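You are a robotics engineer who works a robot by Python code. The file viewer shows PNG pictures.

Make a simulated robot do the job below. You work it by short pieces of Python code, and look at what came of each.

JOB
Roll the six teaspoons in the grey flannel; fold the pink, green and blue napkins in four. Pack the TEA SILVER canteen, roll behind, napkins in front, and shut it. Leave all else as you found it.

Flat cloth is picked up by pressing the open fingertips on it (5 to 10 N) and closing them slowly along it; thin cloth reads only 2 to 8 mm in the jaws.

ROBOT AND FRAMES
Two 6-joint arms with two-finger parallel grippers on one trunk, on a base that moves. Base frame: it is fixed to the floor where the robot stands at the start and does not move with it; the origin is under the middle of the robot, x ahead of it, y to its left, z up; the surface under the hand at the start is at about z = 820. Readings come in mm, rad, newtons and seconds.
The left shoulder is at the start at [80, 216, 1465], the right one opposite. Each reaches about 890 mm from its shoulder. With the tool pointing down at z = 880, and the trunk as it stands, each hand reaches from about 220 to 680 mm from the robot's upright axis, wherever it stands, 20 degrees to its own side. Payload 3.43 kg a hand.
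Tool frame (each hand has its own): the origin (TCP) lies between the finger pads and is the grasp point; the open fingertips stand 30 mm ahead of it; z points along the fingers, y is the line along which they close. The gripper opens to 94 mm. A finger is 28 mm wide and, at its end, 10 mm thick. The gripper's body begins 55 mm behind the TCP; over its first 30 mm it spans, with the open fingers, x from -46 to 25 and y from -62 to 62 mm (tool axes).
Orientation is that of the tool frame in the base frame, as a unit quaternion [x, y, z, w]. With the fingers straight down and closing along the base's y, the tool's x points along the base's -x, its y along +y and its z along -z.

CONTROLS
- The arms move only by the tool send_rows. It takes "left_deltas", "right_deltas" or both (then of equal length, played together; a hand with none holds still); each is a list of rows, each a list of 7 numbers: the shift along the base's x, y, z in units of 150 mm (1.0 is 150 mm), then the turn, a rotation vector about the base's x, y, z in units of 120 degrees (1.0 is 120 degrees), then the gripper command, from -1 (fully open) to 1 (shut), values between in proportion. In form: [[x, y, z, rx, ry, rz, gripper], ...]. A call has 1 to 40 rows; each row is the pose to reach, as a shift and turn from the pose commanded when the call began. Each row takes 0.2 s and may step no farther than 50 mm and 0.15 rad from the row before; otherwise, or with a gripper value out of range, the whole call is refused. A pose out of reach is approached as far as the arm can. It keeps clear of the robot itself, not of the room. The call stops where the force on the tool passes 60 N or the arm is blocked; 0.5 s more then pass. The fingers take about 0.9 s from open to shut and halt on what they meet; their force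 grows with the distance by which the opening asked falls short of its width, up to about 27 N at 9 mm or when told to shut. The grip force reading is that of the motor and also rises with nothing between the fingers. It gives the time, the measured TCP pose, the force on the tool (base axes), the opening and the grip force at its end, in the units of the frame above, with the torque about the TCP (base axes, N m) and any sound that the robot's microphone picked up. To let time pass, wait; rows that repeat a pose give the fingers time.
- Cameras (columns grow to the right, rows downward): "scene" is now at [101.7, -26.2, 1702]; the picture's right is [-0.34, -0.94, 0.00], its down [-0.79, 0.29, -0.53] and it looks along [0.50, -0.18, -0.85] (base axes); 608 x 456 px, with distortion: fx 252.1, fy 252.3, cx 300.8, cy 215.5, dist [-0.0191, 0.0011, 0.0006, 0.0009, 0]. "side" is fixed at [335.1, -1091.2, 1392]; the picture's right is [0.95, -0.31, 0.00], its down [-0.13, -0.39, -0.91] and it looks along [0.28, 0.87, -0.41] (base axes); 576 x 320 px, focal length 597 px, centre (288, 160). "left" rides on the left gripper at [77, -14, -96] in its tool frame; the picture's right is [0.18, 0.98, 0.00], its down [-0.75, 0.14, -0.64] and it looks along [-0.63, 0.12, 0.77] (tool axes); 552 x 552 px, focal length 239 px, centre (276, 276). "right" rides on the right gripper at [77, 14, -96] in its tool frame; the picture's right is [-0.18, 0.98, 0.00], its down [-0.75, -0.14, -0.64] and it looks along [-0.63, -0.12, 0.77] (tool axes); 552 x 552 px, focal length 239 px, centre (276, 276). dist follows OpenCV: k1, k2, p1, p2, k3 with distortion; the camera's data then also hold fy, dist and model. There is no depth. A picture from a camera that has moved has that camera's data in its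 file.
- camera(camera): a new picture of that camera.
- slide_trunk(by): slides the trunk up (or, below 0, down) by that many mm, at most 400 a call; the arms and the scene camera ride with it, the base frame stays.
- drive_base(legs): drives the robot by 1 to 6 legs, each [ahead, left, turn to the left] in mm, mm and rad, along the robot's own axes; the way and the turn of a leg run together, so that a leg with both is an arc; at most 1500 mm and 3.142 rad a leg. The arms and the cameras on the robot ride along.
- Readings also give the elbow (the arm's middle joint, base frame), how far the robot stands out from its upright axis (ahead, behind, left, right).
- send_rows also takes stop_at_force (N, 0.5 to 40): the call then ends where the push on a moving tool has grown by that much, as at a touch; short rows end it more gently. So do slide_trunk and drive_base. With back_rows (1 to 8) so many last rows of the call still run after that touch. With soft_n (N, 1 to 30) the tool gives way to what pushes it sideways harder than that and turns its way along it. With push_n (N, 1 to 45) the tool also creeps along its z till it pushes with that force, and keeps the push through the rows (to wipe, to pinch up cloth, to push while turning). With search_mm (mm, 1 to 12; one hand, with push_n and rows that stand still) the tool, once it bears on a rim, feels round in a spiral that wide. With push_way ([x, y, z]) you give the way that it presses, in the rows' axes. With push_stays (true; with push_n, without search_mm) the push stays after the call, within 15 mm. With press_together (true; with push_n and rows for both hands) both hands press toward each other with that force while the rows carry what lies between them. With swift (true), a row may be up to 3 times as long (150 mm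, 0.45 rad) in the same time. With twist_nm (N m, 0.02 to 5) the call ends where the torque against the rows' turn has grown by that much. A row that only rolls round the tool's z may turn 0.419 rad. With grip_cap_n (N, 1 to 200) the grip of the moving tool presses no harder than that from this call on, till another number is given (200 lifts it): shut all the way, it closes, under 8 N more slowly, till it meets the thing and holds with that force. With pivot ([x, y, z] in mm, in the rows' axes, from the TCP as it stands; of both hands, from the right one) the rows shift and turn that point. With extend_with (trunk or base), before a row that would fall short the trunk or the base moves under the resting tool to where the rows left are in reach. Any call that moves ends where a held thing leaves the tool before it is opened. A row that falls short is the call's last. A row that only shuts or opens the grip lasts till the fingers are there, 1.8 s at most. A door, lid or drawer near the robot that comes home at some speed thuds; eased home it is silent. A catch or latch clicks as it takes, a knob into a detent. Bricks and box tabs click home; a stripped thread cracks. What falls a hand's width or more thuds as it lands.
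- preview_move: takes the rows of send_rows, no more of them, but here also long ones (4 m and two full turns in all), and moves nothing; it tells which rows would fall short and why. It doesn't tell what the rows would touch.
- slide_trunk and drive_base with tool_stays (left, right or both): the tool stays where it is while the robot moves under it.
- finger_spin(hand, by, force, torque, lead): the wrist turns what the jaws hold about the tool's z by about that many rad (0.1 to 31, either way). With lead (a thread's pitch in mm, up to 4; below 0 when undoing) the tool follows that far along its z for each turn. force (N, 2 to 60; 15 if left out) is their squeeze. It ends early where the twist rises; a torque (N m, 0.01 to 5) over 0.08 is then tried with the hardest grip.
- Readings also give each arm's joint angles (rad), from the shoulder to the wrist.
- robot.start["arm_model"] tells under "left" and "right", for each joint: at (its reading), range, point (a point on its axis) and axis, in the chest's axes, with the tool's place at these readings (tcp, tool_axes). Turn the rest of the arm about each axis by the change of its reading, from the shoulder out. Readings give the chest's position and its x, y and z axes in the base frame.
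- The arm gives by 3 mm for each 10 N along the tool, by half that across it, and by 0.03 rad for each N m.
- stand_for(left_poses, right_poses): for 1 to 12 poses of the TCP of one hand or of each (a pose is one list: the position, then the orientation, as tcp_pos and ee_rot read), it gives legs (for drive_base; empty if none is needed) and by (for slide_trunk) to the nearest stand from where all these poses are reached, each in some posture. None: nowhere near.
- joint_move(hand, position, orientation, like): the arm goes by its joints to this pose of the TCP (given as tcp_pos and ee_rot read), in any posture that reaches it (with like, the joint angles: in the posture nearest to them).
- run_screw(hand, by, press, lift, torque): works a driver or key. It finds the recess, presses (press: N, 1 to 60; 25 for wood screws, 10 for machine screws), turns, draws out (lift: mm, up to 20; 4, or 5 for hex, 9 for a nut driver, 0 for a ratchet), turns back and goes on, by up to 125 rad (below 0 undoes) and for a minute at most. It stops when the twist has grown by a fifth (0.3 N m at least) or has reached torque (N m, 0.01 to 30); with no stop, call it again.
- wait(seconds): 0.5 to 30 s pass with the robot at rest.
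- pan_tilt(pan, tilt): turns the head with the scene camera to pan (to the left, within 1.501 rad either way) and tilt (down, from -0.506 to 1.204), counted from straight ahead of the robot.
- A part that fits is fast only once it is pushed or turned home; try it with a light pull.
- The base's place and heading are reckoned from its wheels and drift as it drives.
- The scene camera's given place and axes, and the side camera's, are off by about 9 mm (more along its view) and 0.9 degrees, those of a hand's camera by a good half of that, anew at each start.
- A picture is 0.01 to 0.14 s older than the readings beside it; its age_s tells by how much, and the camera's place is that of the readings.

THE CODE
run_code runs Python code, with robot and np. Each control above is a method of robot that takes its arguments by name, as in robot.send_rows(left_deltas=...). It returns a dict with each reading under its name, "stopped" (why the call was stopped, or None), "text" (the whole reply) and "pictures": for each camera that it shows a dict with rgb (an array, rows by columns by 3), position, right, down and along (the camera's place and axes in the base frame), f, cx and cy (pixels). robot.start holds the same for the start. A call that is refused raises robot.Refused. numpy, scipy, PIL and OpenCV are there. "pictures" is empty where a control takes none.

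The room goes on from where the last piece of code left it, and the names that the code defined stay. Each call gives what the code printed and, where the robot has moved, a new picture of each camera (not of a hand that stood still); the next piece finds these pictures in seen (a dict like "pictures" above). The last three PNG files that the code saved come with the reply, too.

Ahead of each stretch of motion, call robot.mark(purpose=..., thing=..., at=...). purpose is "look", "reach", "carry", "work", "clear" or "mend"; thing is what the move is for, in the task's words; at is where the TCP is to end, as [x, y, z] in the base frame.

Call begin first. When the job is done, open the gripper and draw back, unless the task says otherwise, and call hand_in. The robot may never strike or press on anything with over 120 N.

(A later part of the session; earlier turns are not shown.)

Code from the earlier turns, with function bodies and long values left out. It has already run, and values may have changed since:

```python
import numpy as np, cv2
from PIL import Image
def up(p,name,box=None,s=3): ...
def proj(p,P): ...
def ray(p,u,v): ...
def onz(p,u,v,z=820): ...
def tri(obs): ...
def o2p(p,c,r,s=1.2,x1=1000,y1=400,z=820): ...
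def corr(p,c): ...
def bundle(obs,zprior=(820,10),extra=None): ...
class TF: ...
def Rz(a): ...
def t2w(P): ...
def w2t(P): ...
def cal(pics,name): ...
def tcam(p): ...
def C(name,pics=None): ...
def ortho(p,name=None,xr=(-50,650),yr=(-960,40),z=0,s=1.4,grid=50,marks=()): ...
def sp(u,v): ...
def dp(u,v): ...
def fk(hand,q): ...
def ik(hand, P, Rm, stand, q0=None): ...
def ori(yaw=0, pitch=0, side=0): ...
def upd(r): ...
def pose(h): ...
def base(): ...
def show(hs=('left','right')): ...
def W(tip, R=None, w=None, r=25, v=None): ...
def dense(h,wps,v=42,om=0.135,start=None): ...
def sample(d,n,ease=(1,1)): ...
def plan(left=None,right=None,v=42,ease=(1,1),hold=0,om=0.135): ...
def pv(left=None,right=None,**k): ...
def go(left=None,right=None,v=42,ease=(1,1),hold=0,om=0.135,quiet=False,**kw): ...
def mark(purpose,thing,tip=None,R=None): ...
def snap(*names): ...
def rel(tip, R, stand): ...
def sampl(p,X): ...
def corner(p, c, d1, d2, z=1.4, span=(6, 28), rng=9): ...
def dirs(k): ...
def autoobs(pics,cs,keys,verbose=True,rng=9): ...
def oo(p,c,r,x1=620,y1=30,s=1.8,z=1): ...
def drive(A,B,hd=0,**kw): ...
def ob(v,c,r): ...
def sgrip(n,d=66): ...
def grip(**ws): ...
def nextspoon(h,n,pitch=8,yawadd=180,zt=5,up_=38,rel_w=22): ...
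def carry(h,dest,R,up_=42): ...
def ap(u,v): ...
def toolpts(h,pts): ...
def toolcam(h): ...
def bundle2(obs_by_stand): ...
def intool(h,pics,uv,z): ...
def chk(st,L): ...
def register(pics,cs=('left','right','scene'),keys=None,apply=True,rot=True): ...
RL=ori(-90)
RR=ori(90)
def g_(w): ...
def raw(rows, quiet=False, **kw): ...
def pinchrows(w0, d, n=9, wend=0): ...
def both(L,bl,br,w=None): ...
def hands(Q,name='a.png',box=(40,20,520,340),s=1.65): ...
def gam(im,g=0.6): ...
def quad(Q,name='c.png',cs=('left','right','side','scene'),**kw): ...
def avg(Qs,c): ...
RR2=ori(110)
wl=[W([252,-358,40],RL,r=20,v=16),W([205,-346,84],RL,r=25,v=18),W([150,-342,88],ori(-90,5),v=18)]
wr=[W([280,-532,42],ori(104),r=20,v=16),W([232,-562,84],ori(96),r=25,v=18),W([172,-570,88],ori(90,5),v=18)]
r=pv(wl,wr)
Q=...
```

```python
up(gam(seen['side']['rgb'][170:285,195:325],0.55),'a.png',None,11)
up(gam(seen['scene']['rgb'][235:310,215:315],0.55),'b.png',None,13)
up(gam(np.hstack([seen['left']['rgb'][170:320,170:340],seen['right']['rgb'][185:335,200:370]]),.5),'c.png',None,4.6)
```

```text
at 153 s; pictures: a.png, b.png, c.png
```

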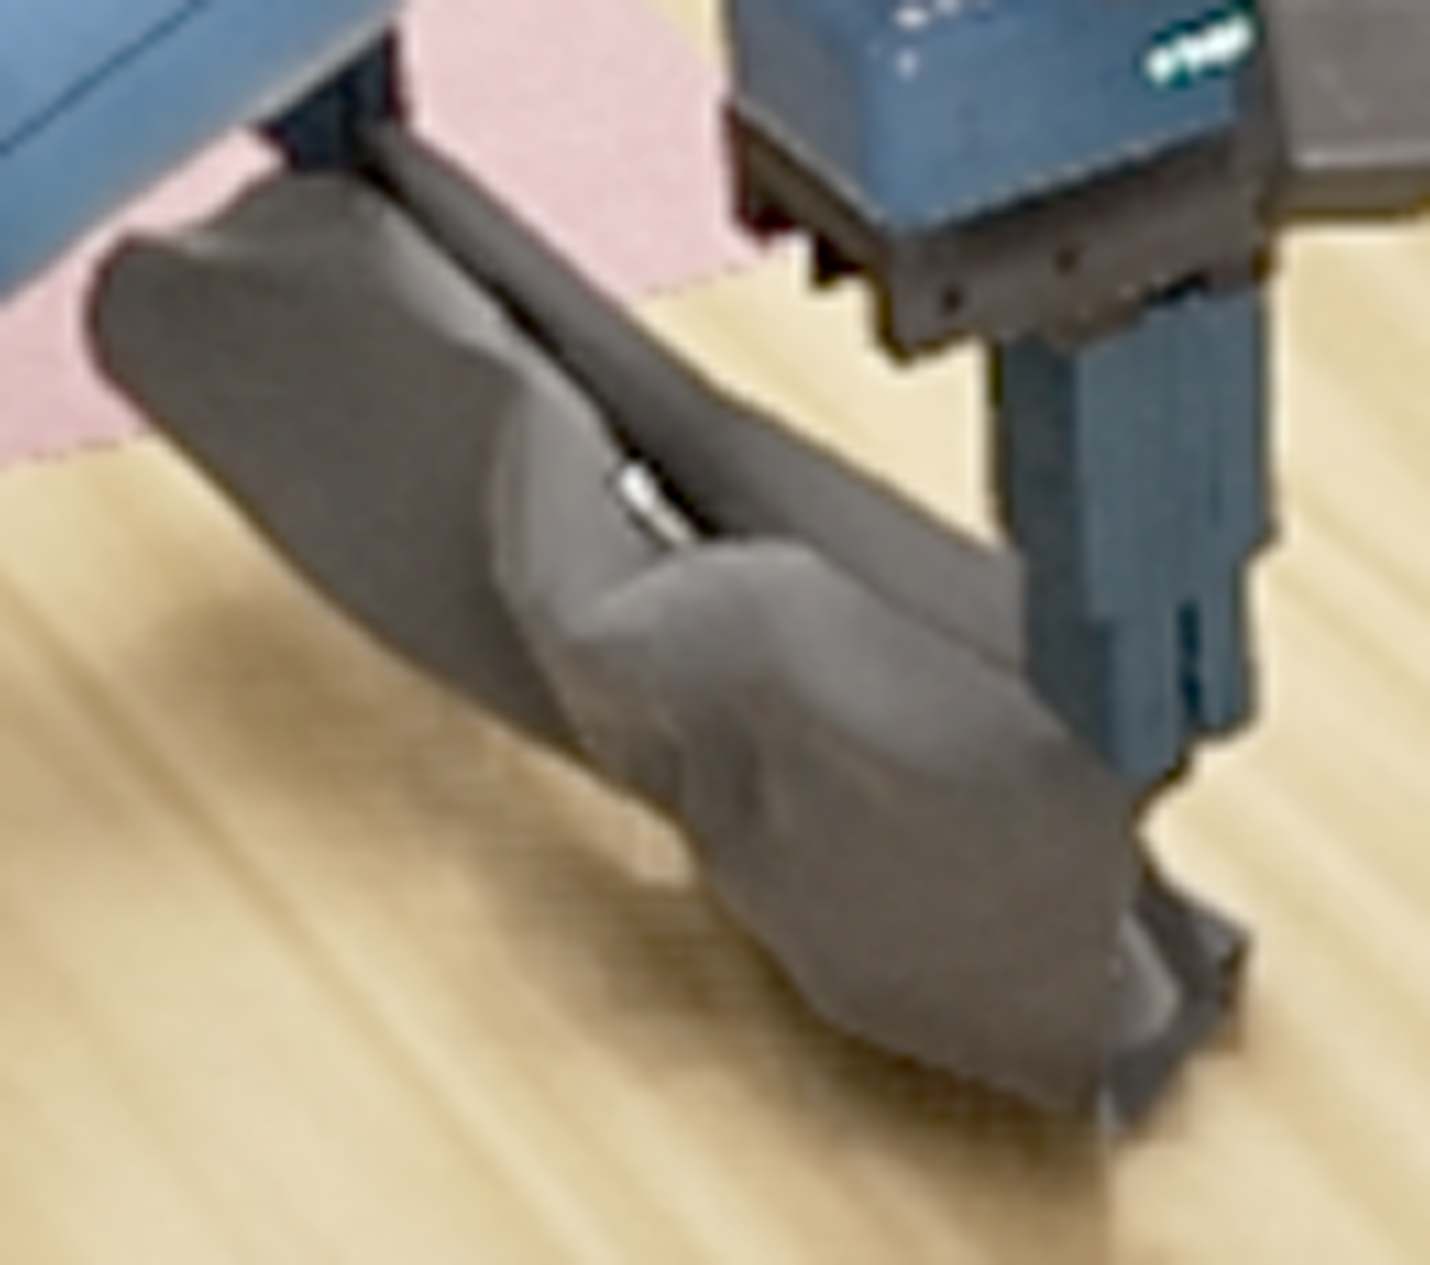

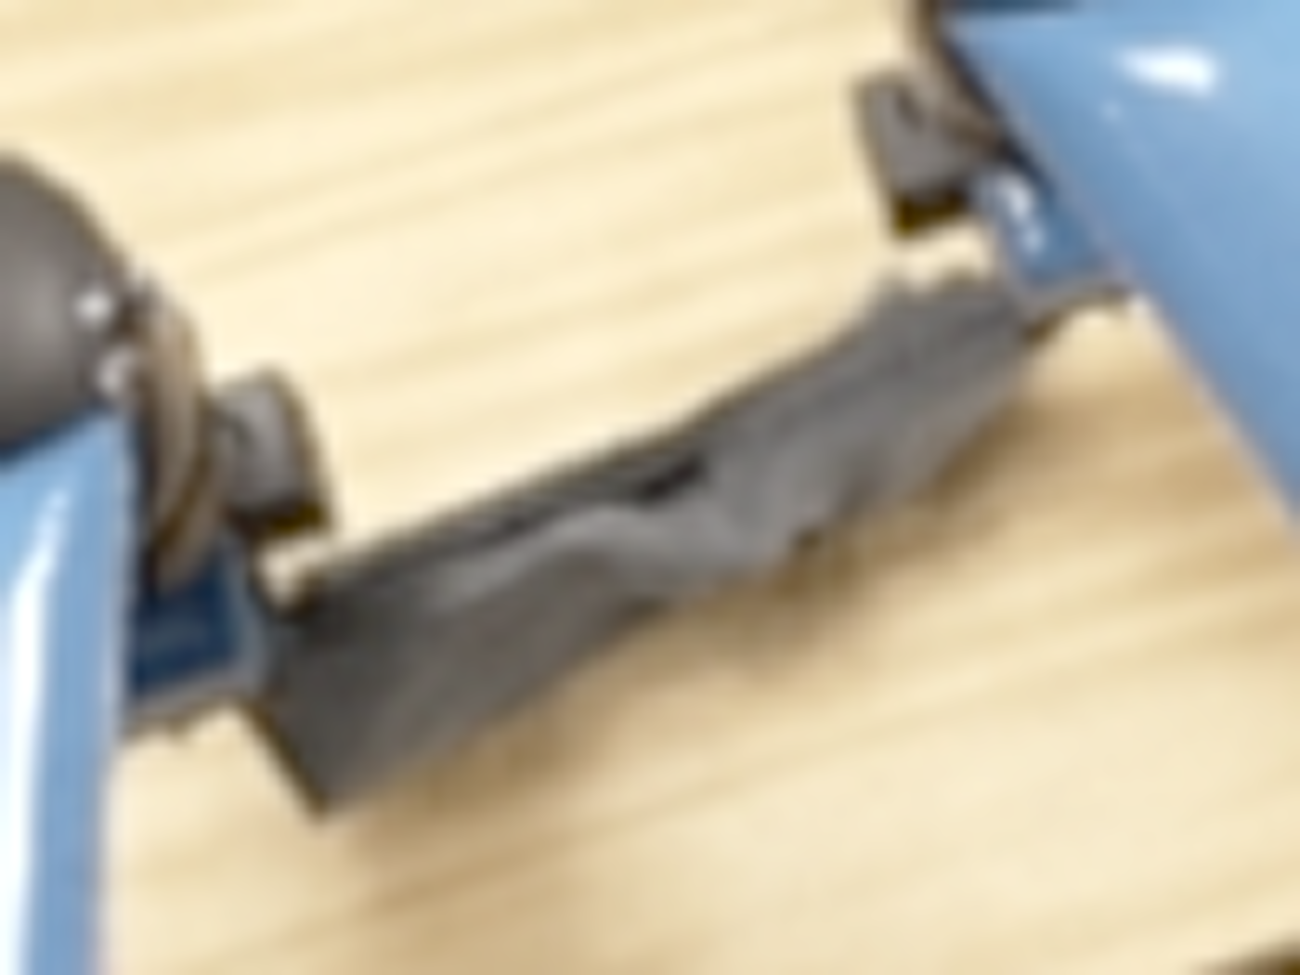

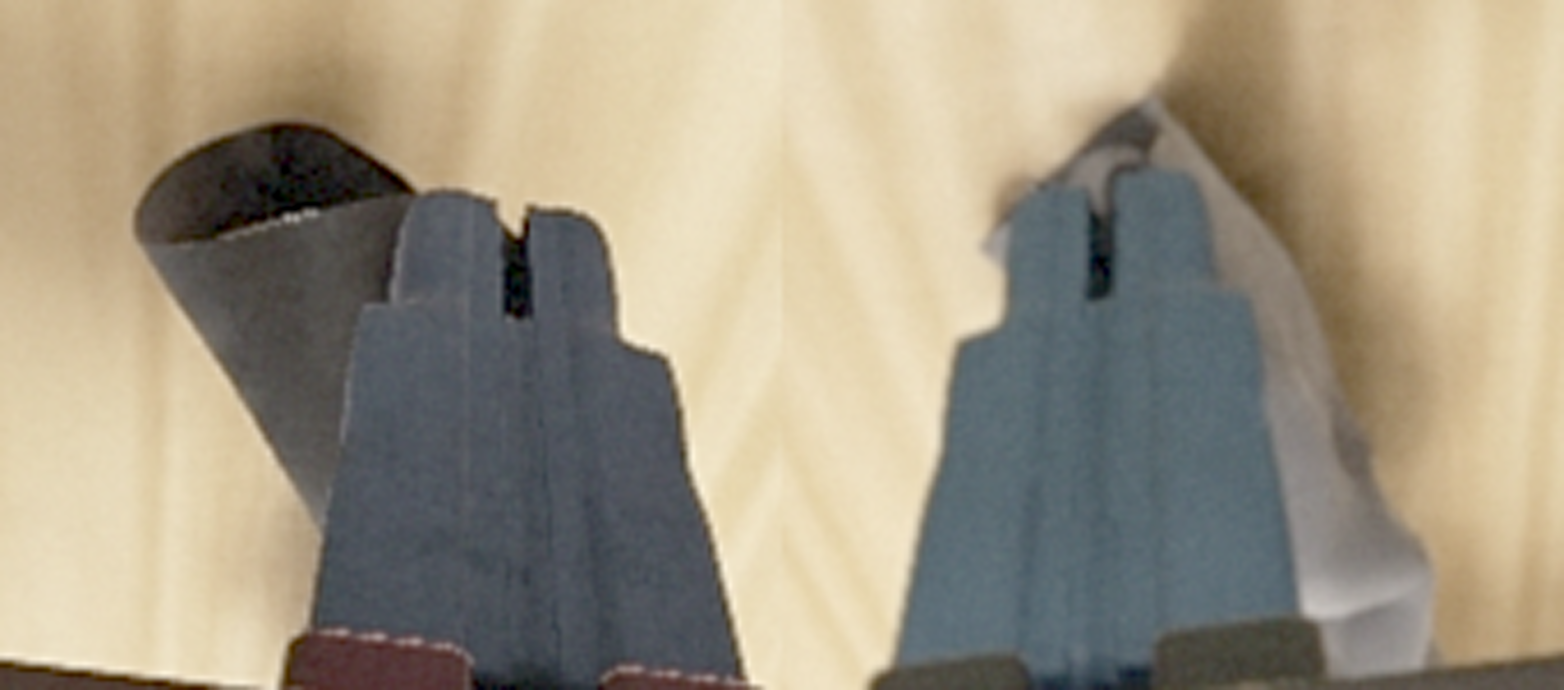

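```python
sd=C('side');sc=C('scene');pl=C('left');pr=C('right')
def A_(u,v):return (sd,195+u/11,170+v/11)
def B_(u,v):return (sc,215+u/13,235+v/13)
for n,a,b in[('crease',(655,505),(670,480)),('kink',(720,395),(680,420)),('notch',(580,630),(640,545)),('ridge L',(520,370),(590,515)),('left bulge',(90,310),(320,812)),('far corner R',(1245,940),(890,280))]:
    print(n,tri([A_(*a),B_(*b)]))
print('left bulge',tri([A_(90,310),(pl,170+137/4.6,170+225/4.6)]))
print('right low',tri([A_(1105,1115),(pr,200+(1155-782)/4.6,185+97/4.6)]))
print('right far',tri([A_(1245,940),(pr,200+(982-782)/4.6,185+245/4.6)]))
tl=pose('left')[0]+30*pose('left')[1][:,2];tr=pose('right')[0]+30*pose('right')[1][:,2]
for t in(0,.25,.5,.75,1):
    X=tl+(tr-tl)*t;print(t,X.round(),((proj(sd,X)-[195,170])*11).round(),((proj(sc,X)-[215,235])*13).round(),((proj(sd,X*[1,1,0])-[195,170])*11).round())
```

```text
crease (array([ 152.87 , -456.273,   69.469]), [array([ 1. , -0.5]), array([0. , 0.6])])
kink (array([ 159.848, -463.745,   90.228]), [array([ 0.7, -0.3]), array([0. , 0.4])])
notch (array([ 147.605, -442.841,   42.333]), [array([ 1.7, -0.8]), array([0.1, 1. ])])
ridge L (array([ 142.555, -434.604,   86.533]), [array([ 1.9, -0.9]), array([0.1, 1.1])])
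left bulge (array([ 102.642, -350.771,   67.37 ]), [array([ 0.4, -0.2]), array([0. , 0.2])])
far corner R (array([ 212.865, -531.755,   12.431]), [array([ 0.1, -0. ]), array([0., 0.])])
left bulge (array([ 103.011, -348.897,   66.136]), [array([ 0.2, -0. ]), array([-0.5, -0.2])])
right low (array([ 172.731, -557.786,    9.614]), [array([0.5, 0.1]), array([0.8, 0.5])])
right far (array([ 214.594, -531.041,   11.233]), [array([0.7, 0.1]), array([1.1, 0.5])])
0 [ 148. -343.   84.] [322. 136.] [233. 636.] [339. 573.]
0.25 [ 154. -399.   84.] [504. 263.] [446. 538.] [516. 714.]
0.5 [ 160. -456.   85.] [701. 401.] [653. 444.] [707. 867.]
0.75 [ 165. -512.   85.] [915. 550.] [855. 351.] [ 914. 1032.]
1 [ 171. -569.   86.] [1148.  713.] [1051.  262.] [1138. 1212.]
at 153 s; pictures: none, as the robot has not moved
```

```python
raw({'left':[(0,1,2,0),(0,2,4,0),(0,3,6,0),(0,3,6,0)],'right':[(0,-1,2,0),(0,-2,4,0),(0,-3,6,0),(0,-3,6,0)]})
Q=snap('side','scene');up(gam(Q['side']['rgb'][160:295,195:335],0.6),'a.png',None,9)
```

```text
left tcp [ 147.  -341.1  119.8] tip [ 149.4 -341.5   89.9] z [ 0.08 -0.01 -1.  ] x [-0.    1.   -0.01] w 1.8 gf 18.7 F [  1.  -10.   -1.5] q [-0.31 -0.06  0.    1.91 -0.01 -1.78 -1.26]
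right tcp [ 168.4 -571.1  120.6] tip [ 171.  -570.7   90.7] z [ 0.09  0.01 -1.  ] x [-0.   -1.   -0.01] w 2.1 gf 15.0 F [ 0.1  7.5 -0.6] q [-0.28 -0.01  0.    1.86 -0.01 -1.76 -1.3 ]
base [-266.56  -456.484   -0.007   -9.7  ] t 157.5 stopped None
at 158 s; pictures: scene, right, left, side, a.png
```

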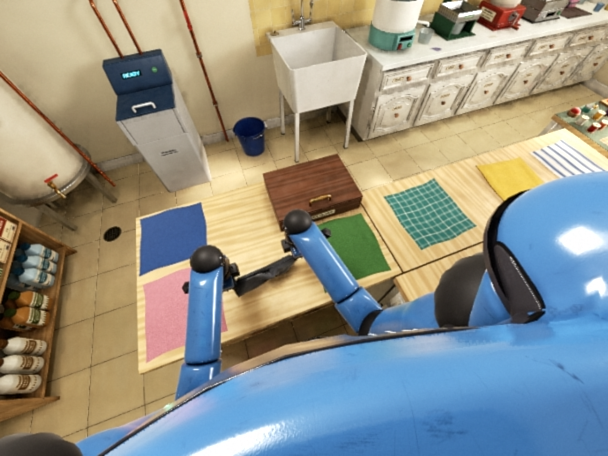

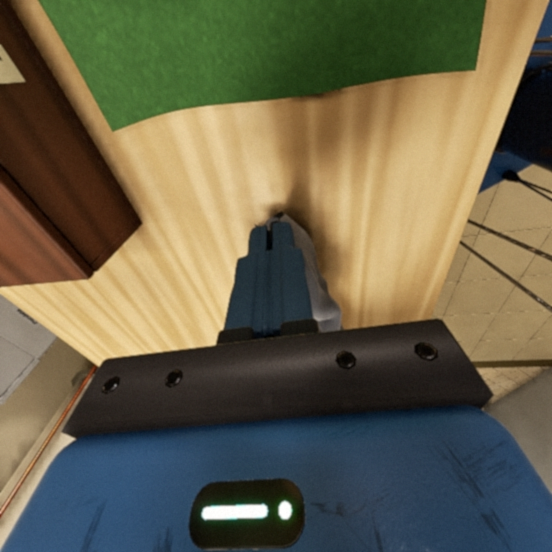

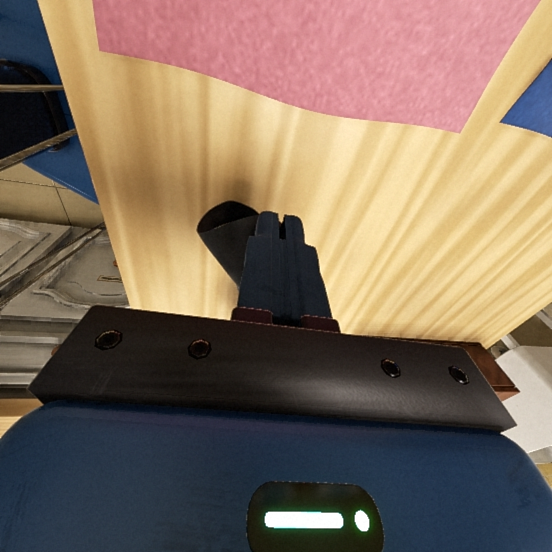

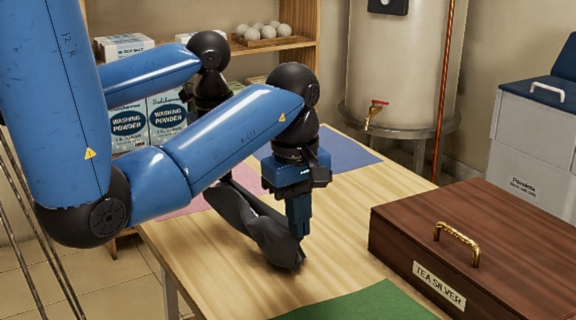

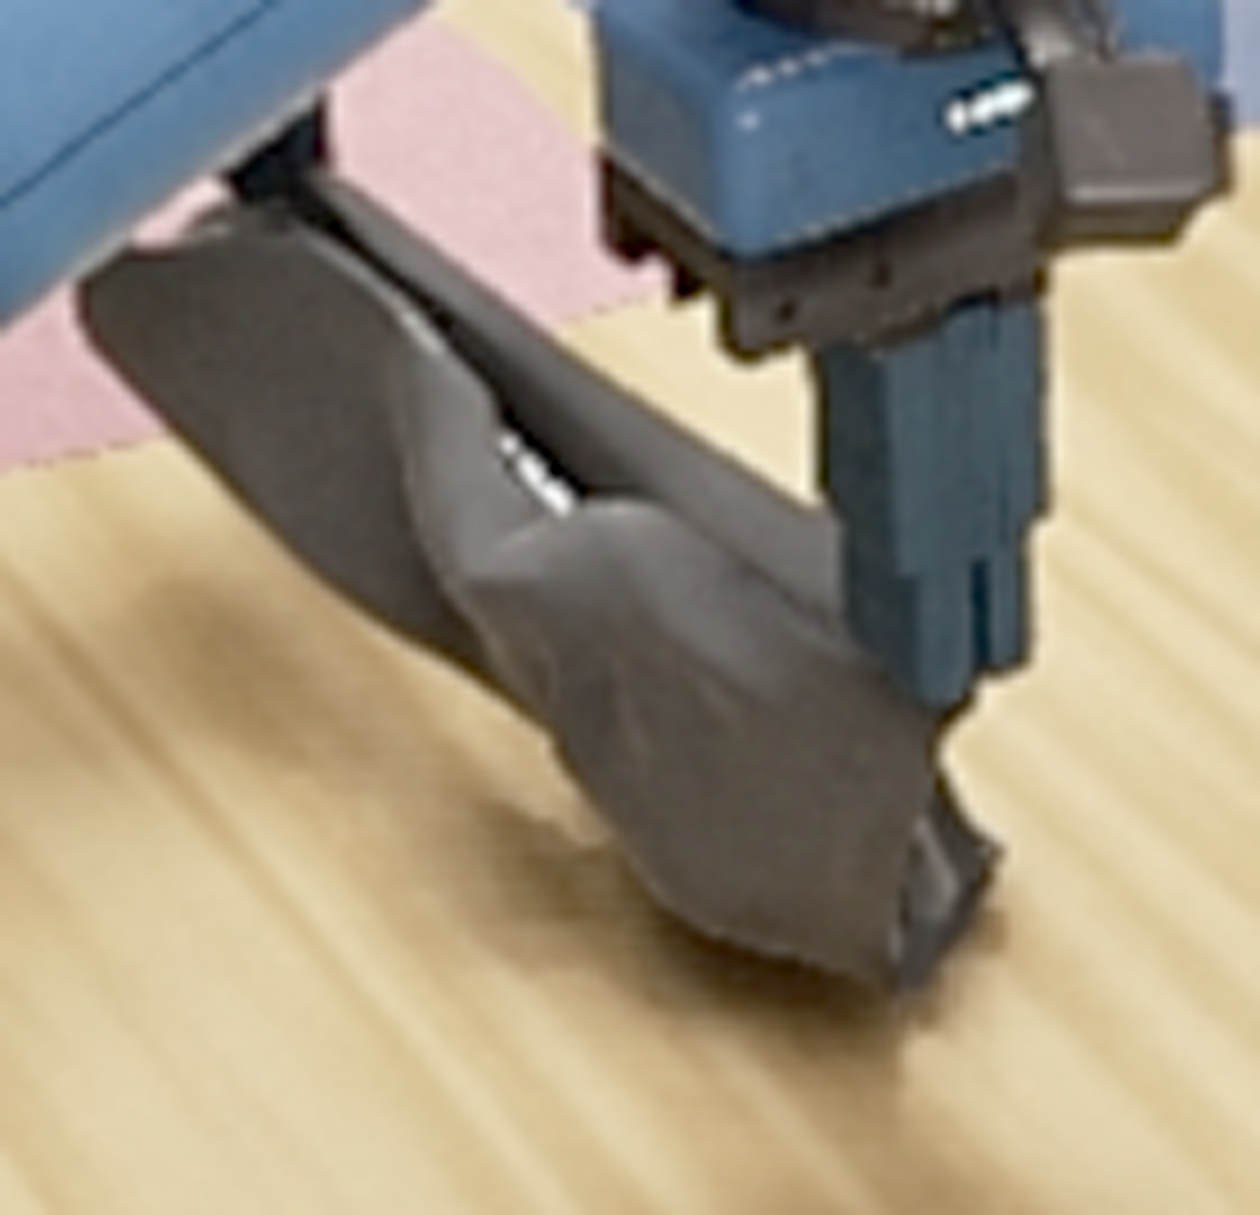

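```python
Q=snap('scene','side','left','right')
show()
print(Q.keys())
```

```text
left tcp [ 147.  -341.1  119.8] tip [ 149.4 -341.5   89.9] z [ 0.08 -0.01 -1.  ] x [-0.    1.   -0.01] w 1.8 gf 18.7 F [  1.  -10.   -1.5] q [-0.31 -0.06  0.    1.91 -0.01 -1.78 -1.26]
right tcp [ 168.4 -571.1  120.6] tip [ 171.  -570.7   90.7] z [ 0.09  0.01 -1.  ] x [-0.   -1.   -0.01] w 2.1 gf 15.0 F [ 0.1  7.5 -0.6] q [-0.28 -0.01  0.    1.86 -0.01 -1.76 -1.3 ]
base [-266.56  -456.484   -0.007   -9.7  ] t 157.5 stopped None
dict_keys(['scene', 'side', 'left', 'right'])
at 163 s; pictures: none, as the robot has not moved
```

```python
Image.fromarray(np.hstack([Q['left']['rgb'],Q['right']['rgb']])).resize((1656,828),Image.BICUBIC).save('a.png')
cs=C('scene',Q);print(proj(cs,np.array([160,-456,60.])))
cd=C('side',Q);print(proj(cd,np.array([160,-456,60.])))
u=proj(cs,np.array([160,-456,60.])).ravel().astype(int);up(Q['scene'],'b.png',(u[0]-90,u[1]-60,u[0]+90,u[1]+60),6)
u=proj(cd,np.array([160,-456,60.])).ravel().astype(int);up(Q['side'],'c.png',(u[0]-90,u[1]-60,u[0]+90,u[1]+60),6)
```

```text
[266.287 271.592]
[259.209 219.165]
at 163 s; pictures: a.png, b.png, c.png
```

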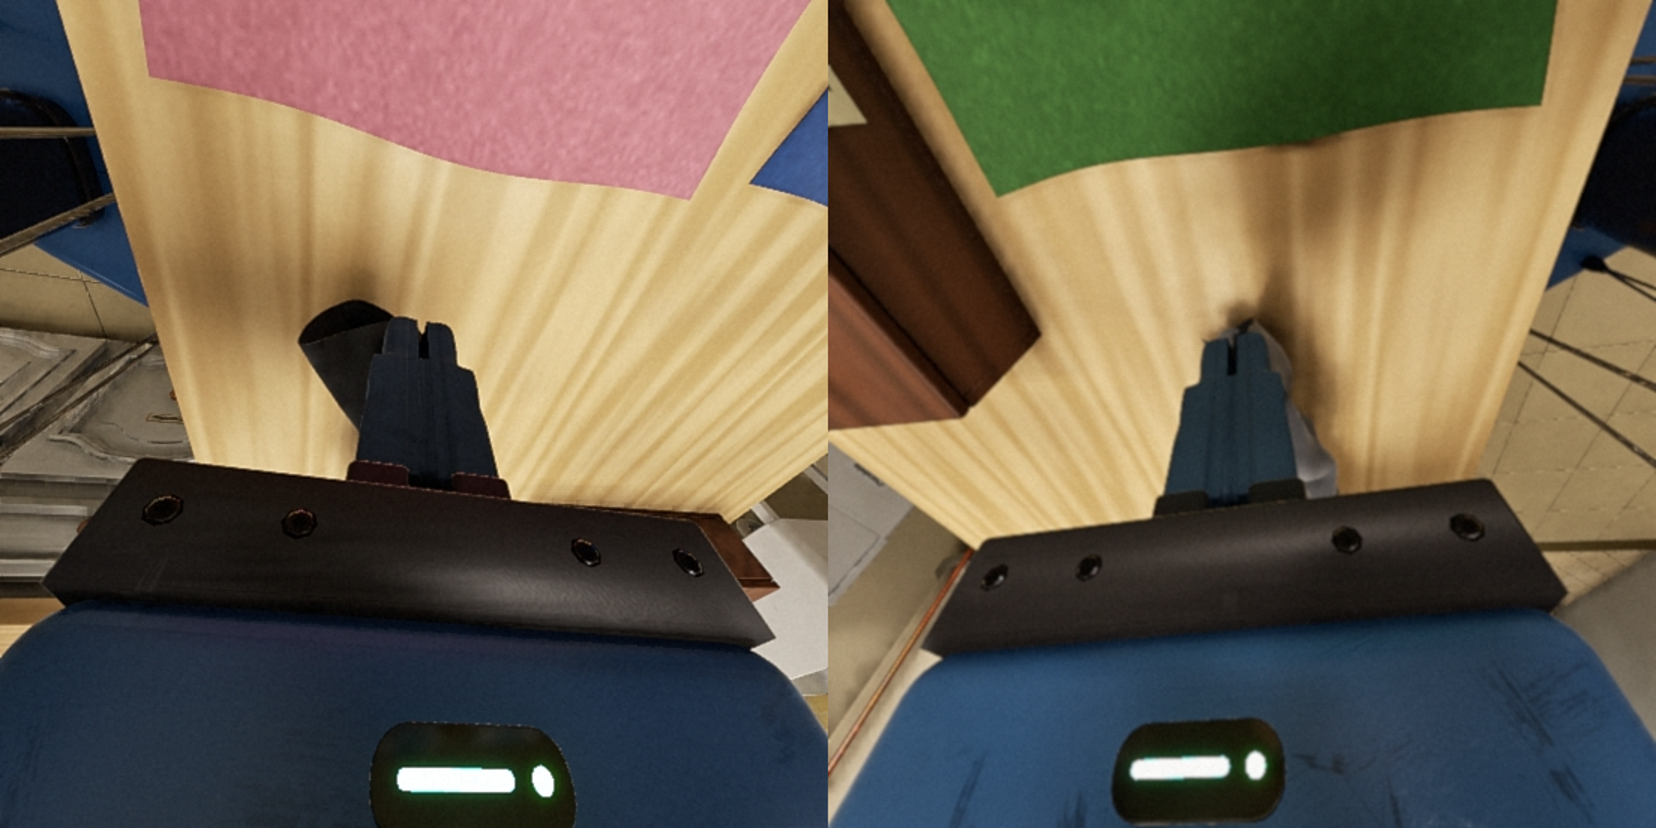

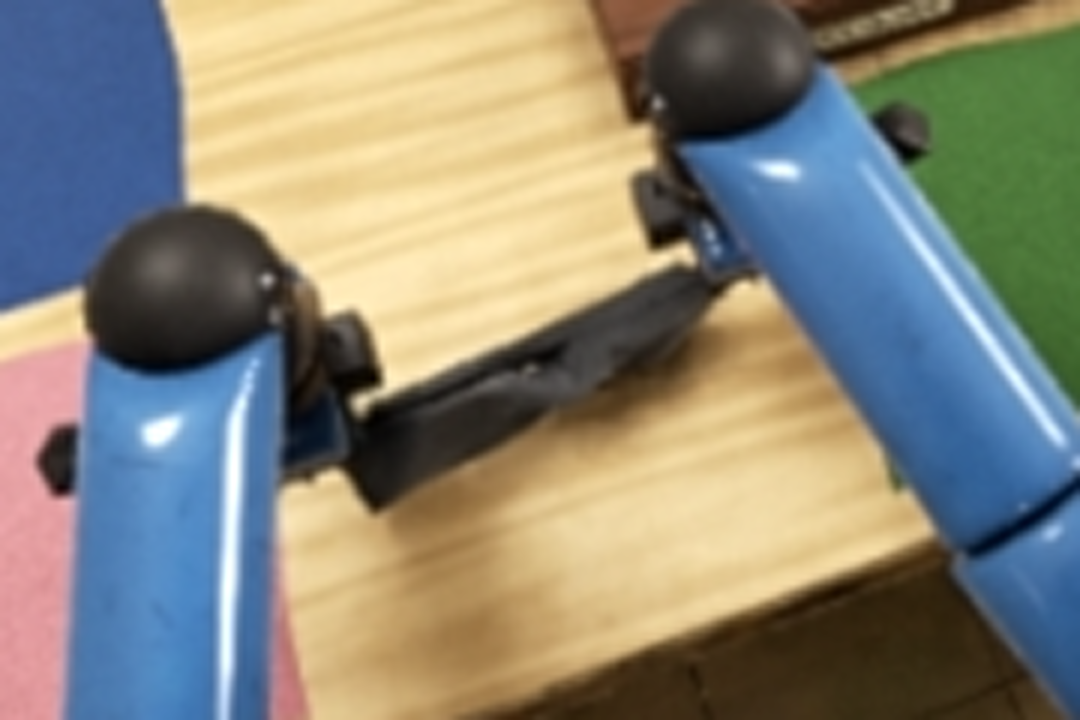

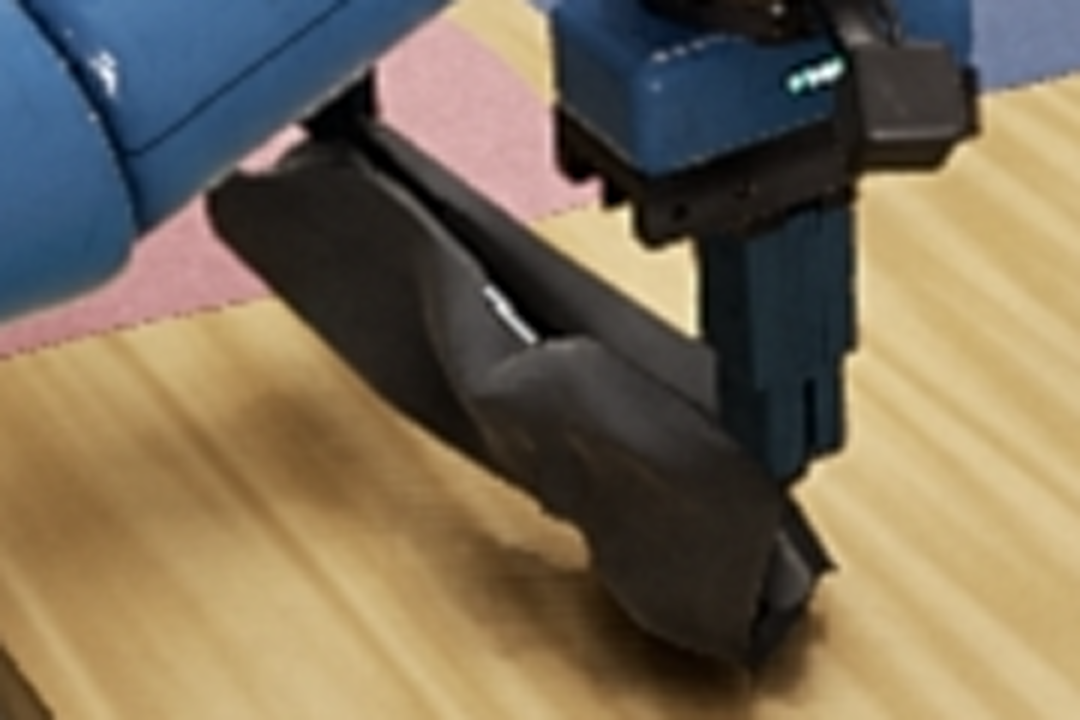

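```python
mark('mend','grey flannel',[149,-335,90],ori(-90,5))
r=raw({'left':[(0,2,0,0),(0,4,0,0),(0,5,0,0)],'right':[(0,-2,0,0),(0,-4,0,0),(0,-5,0,0)]})
Q=snap('scene','side','left','right')
def sv(Q,p=(160,-456,60.),n=('b.png','c.png'),g=0.7,hw=90,hh=60,s=6):
    for c,nm in zip(('scene','side'),n):
        u=proj(C(c,Q),np.array(p,float)).ravel().astype(int)
        up(gam(Q[c]['rgb'],g),nm,(max(u[0]-hw,0),max(u[1]-hh,0),u[0]+hw,u[1]+hh),s)
sv(Q)
```

```text
left tcp [ 146.8 -337.6  120.3] tip [ 149.2 -338.1   90.4] z [ 0.08 -0.02 -1.  ] x [-0.    1.   -0.02] w 1.8 gf 19.0 F [  2.4 -14.5  -0.2] q [-0.3  -0.06  0.    1.92 -0.01 -1.77 -1.27]
right tcp [ 168.2 -574.7  120.5] tip [ 170.7 -574.1   90.6] z [ 0.08  0.02 -1.  ] x [ 0.   -1.   -0.02] w 2.1 gf 15.2 F [-0.5 12.9 -1.8] q [-0.26 -0.01  0.    1.86 -0.   -1.76 -1.31]
base [-266.56  -456.484   -0.007   -9.7  ] t 163.9 stopped None
at 165 s; pictures: scene, right, left, side, b.png, c.png
```

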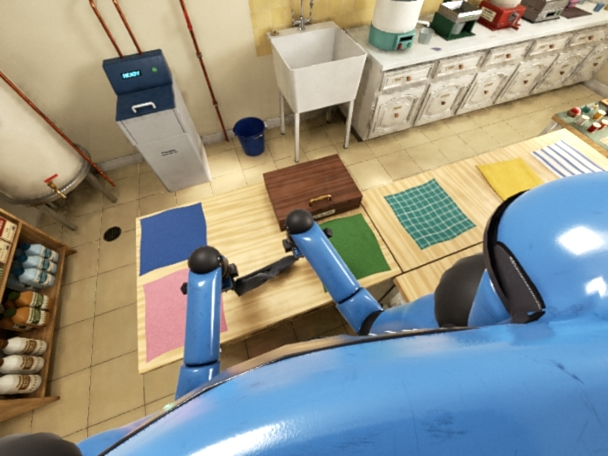

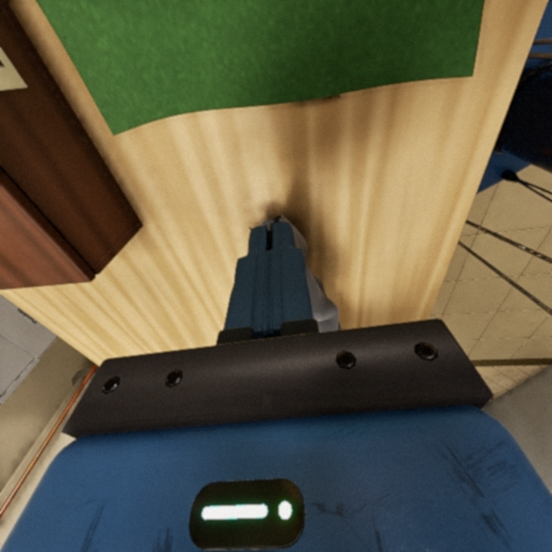

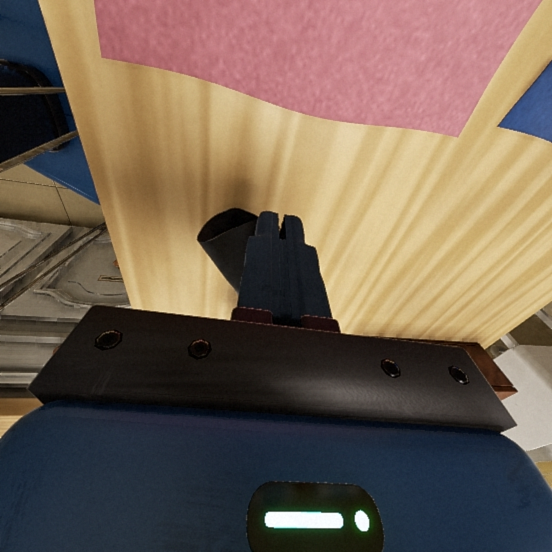

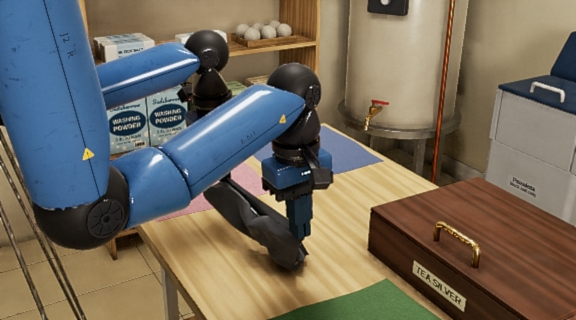

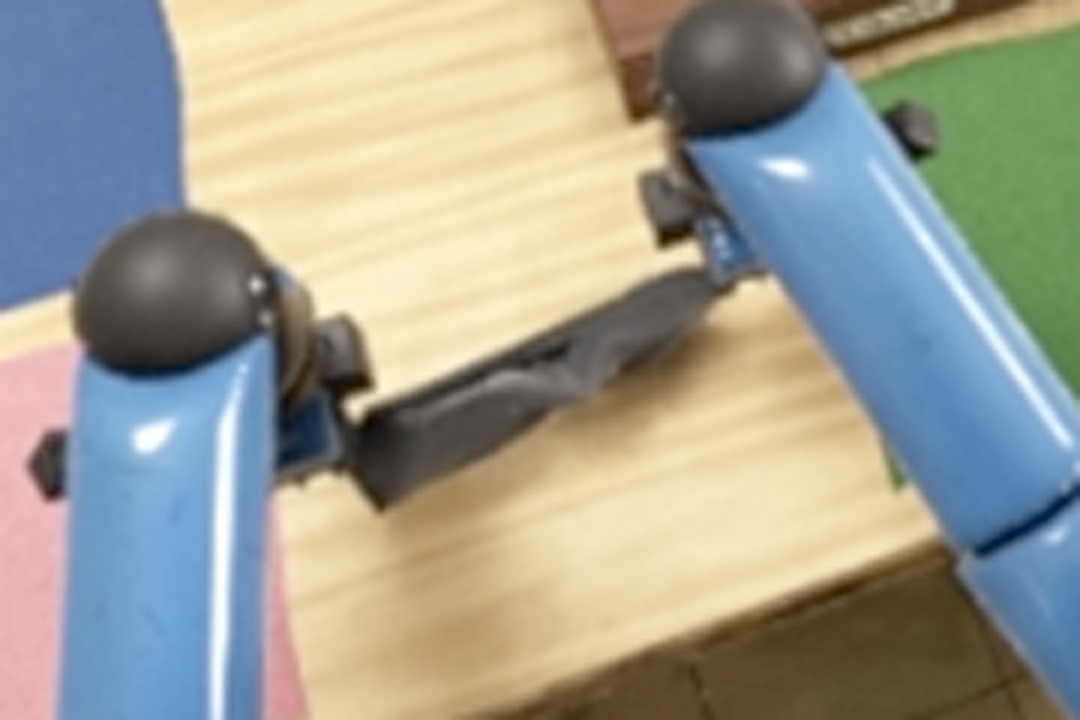

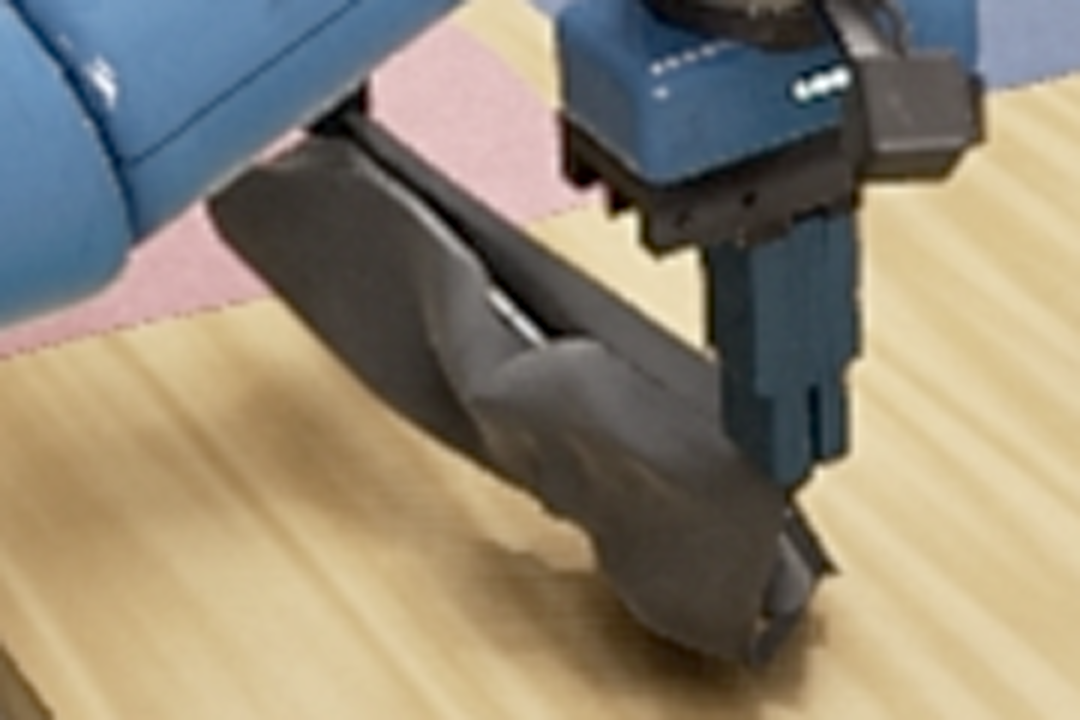

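```python
mark('mend','grey flannel',[150,-345,38],ori(-90,5))
L=[W([180,-343,60],ori(-90,5),0,r=15,v=16),W([176,-344,42],ori(-90,3),0,r=10,v=12),W([152,-345,38],ori(-90,0),0,v=12)]
R_=[W([184,-569,60],ori(90,5),0,r=15,v=16),W([178,-568,42],ori(90,3),0,r=10,v=12),W([152,-568,38],ori(90,0),0,v=12)]
r=go(L,R_)
Q=snap('scene','side','left','right');sv(Q,(165,-456,20))
hands(Q)
```

```text
["left joints allow a turn about the tool's z of: [1.745, -4.189]", "right joints allow a turn about the tool's z of: [4.189, -1.571]"]
left tcp [ 152.  -341.6   67.4] tip [ 152.  -341.1   37.4] z [-0.    0.02 -1.  ] x [0.   1.   0.02] w 1.8 gf 18.6 F [ 0.8 -3.4 -0.4] q [-0.3  -0.    0.    1.69 -0.01 -1.69 -1.26]
right tcp [ 152.9 -571.3   68.4] tip [ 153.1 -571.6   38.4] z [ 0.01 -0.01 -1.  ] x [-0.   -1.    0.01] w 2.1 gf 15.4 F [1.9 2.3 0.3] q [-0.29 -0.01  0.    1.7  -0.01 -1.69 -1.28]
base [-266.56  -456.484   -0.007   -9.7  ] t 167.8 stopped None
at 168 s; pictures: scene, right, left, side, b.png, c.png, a.png
```

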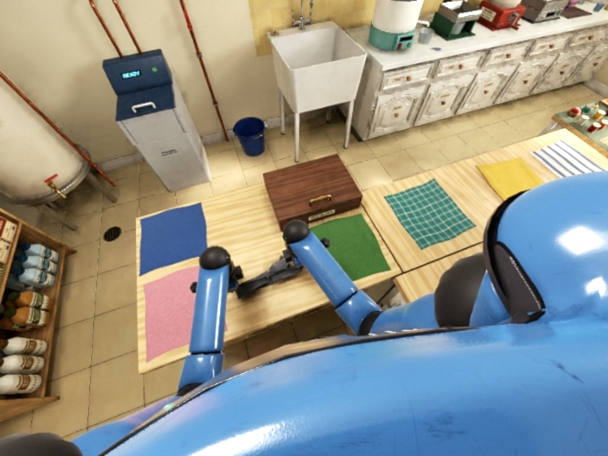

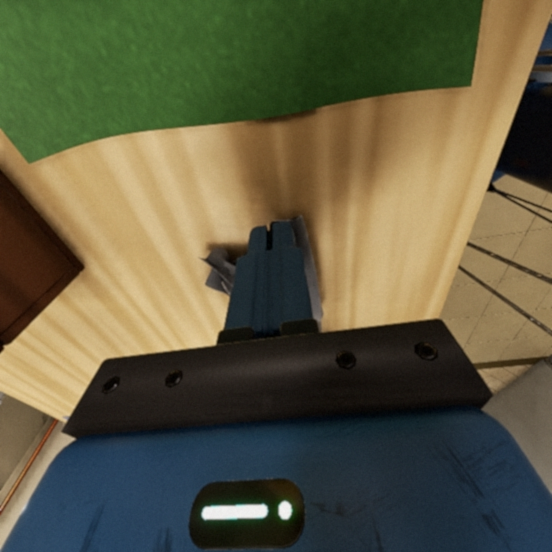

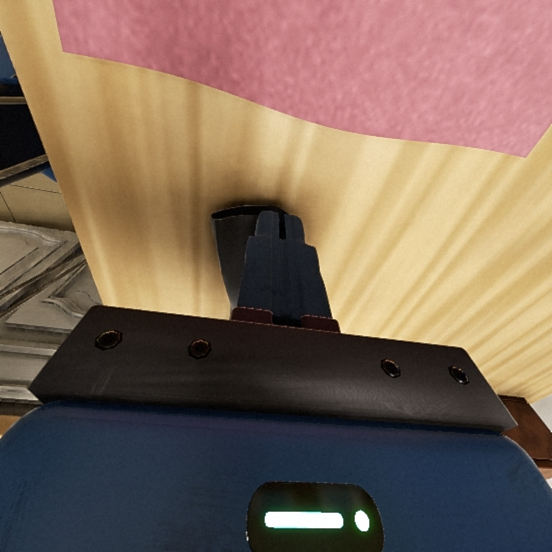

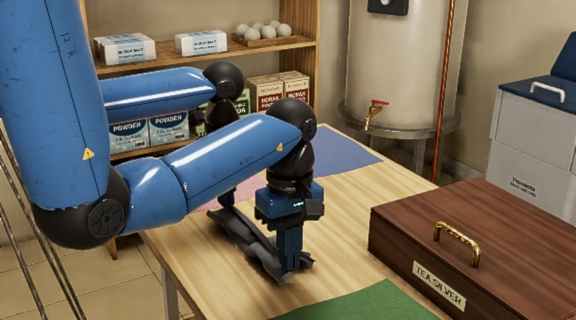

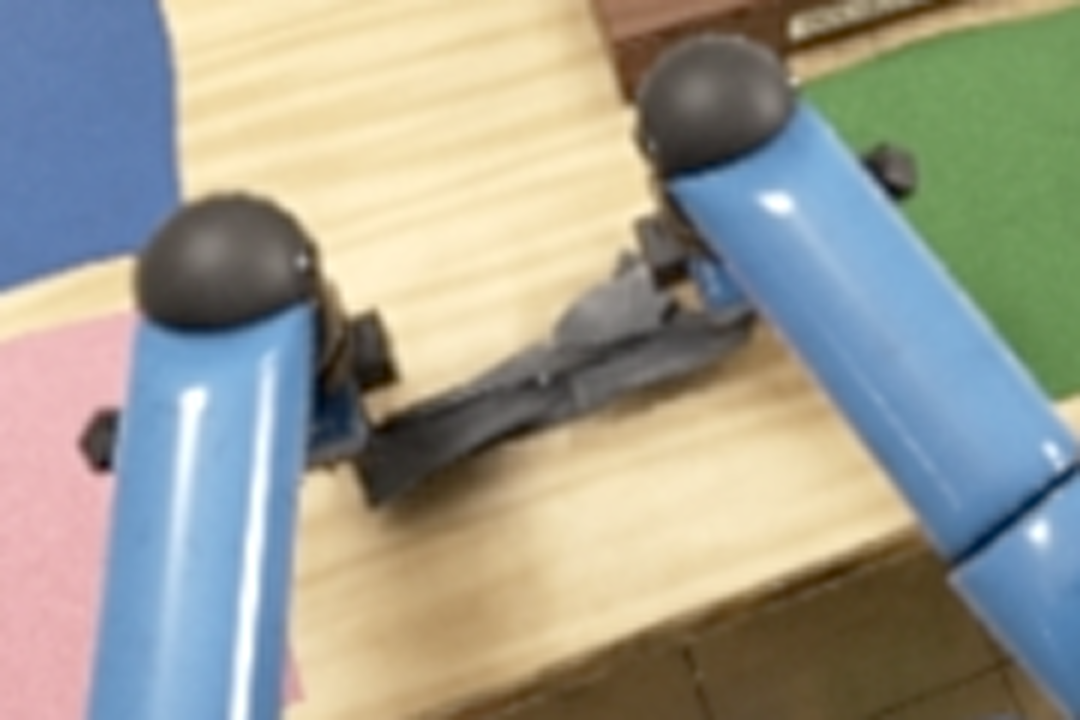

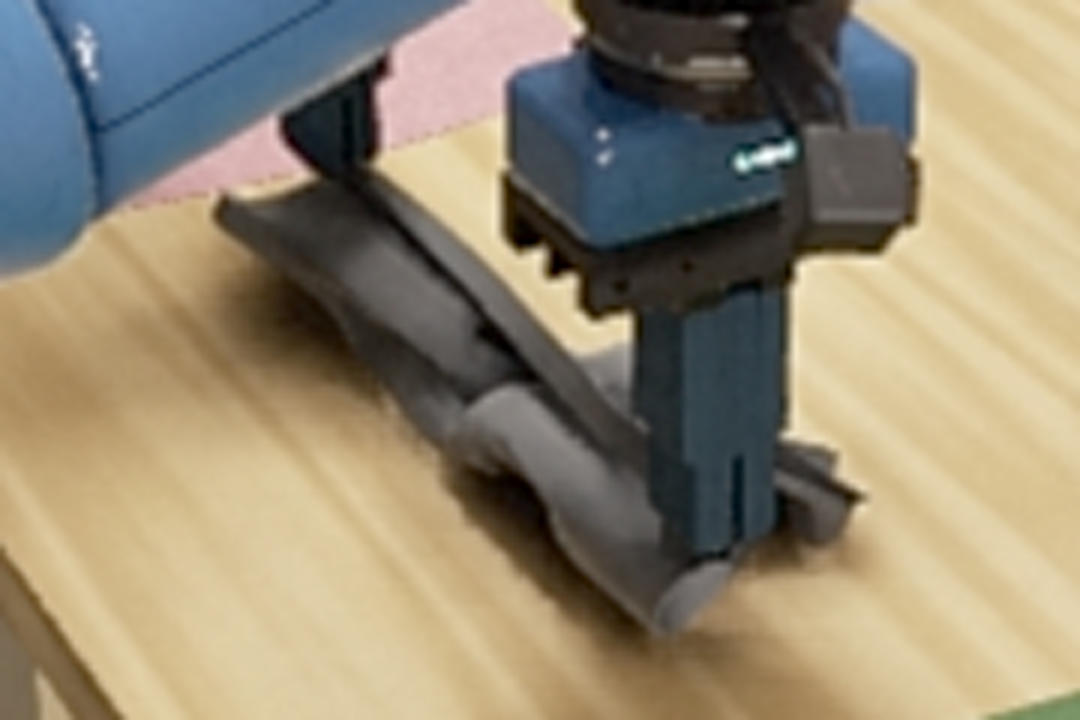

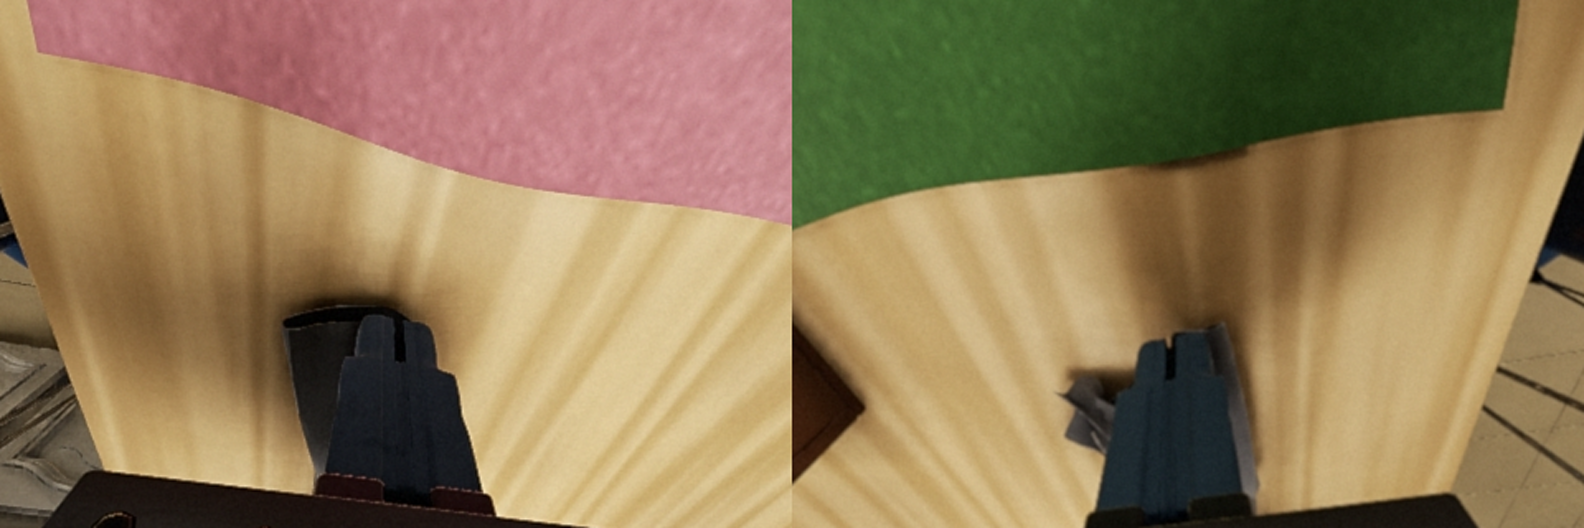

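```python
mark('mend','grey flannel',[228,-495,85],ori(90,0))
r=grip(right=22)
r=go(None,[W([152,-571,70],ori(90,0),22,r=20,v=25),W([228,-495,85],ori(90,0),25)])
Q=snap('scene','side','left','right');sv(Q,(165,-456,20))
up(gam(Q['right']['rgb'],0.65),'a.png',(240,100,480,380),4)
```

```text
['left_mean force: [1.26, -2.52, -0.38]', 'right_mean force: [1.73, 2.43, 0.6]']
right tcp [ 153.1 -571.6   68.2] tip [ 153.2 -572.2   38.2] z [ 0.   -0.02 -1.  ] x [-0.   -1.    0.02] w 22.1 gf 0.1 F [1.8 0.5 0.5] q [-0.29 -0.01  0.    1.7  -0.02 -1.69 -1.28]
base [-266.56  -456.484   -0.007   -9.7  ] t 169.1 stopped None
["right joints allow a turn about the tool's z of: [4.189, -1.745]"]
right tcp [ 228.9 -494.8  115.2] tip [ 228.9 -494.7   85.2] z [ 0.    0.01 -1.  ] x [ 0.   -1.   -0.01] w 25.0 gf 0.0 F [ 1.3 -1.3 -0.3] q [-0.4   0.26  0.    1.5   0.   -1.76 -1.18]
base [-266.56  -456.484   -0.007   -9.7  ] t 171.0 stopped None
at 172 s; pictures: scene, right, side, b.png, c.png, a.png
```

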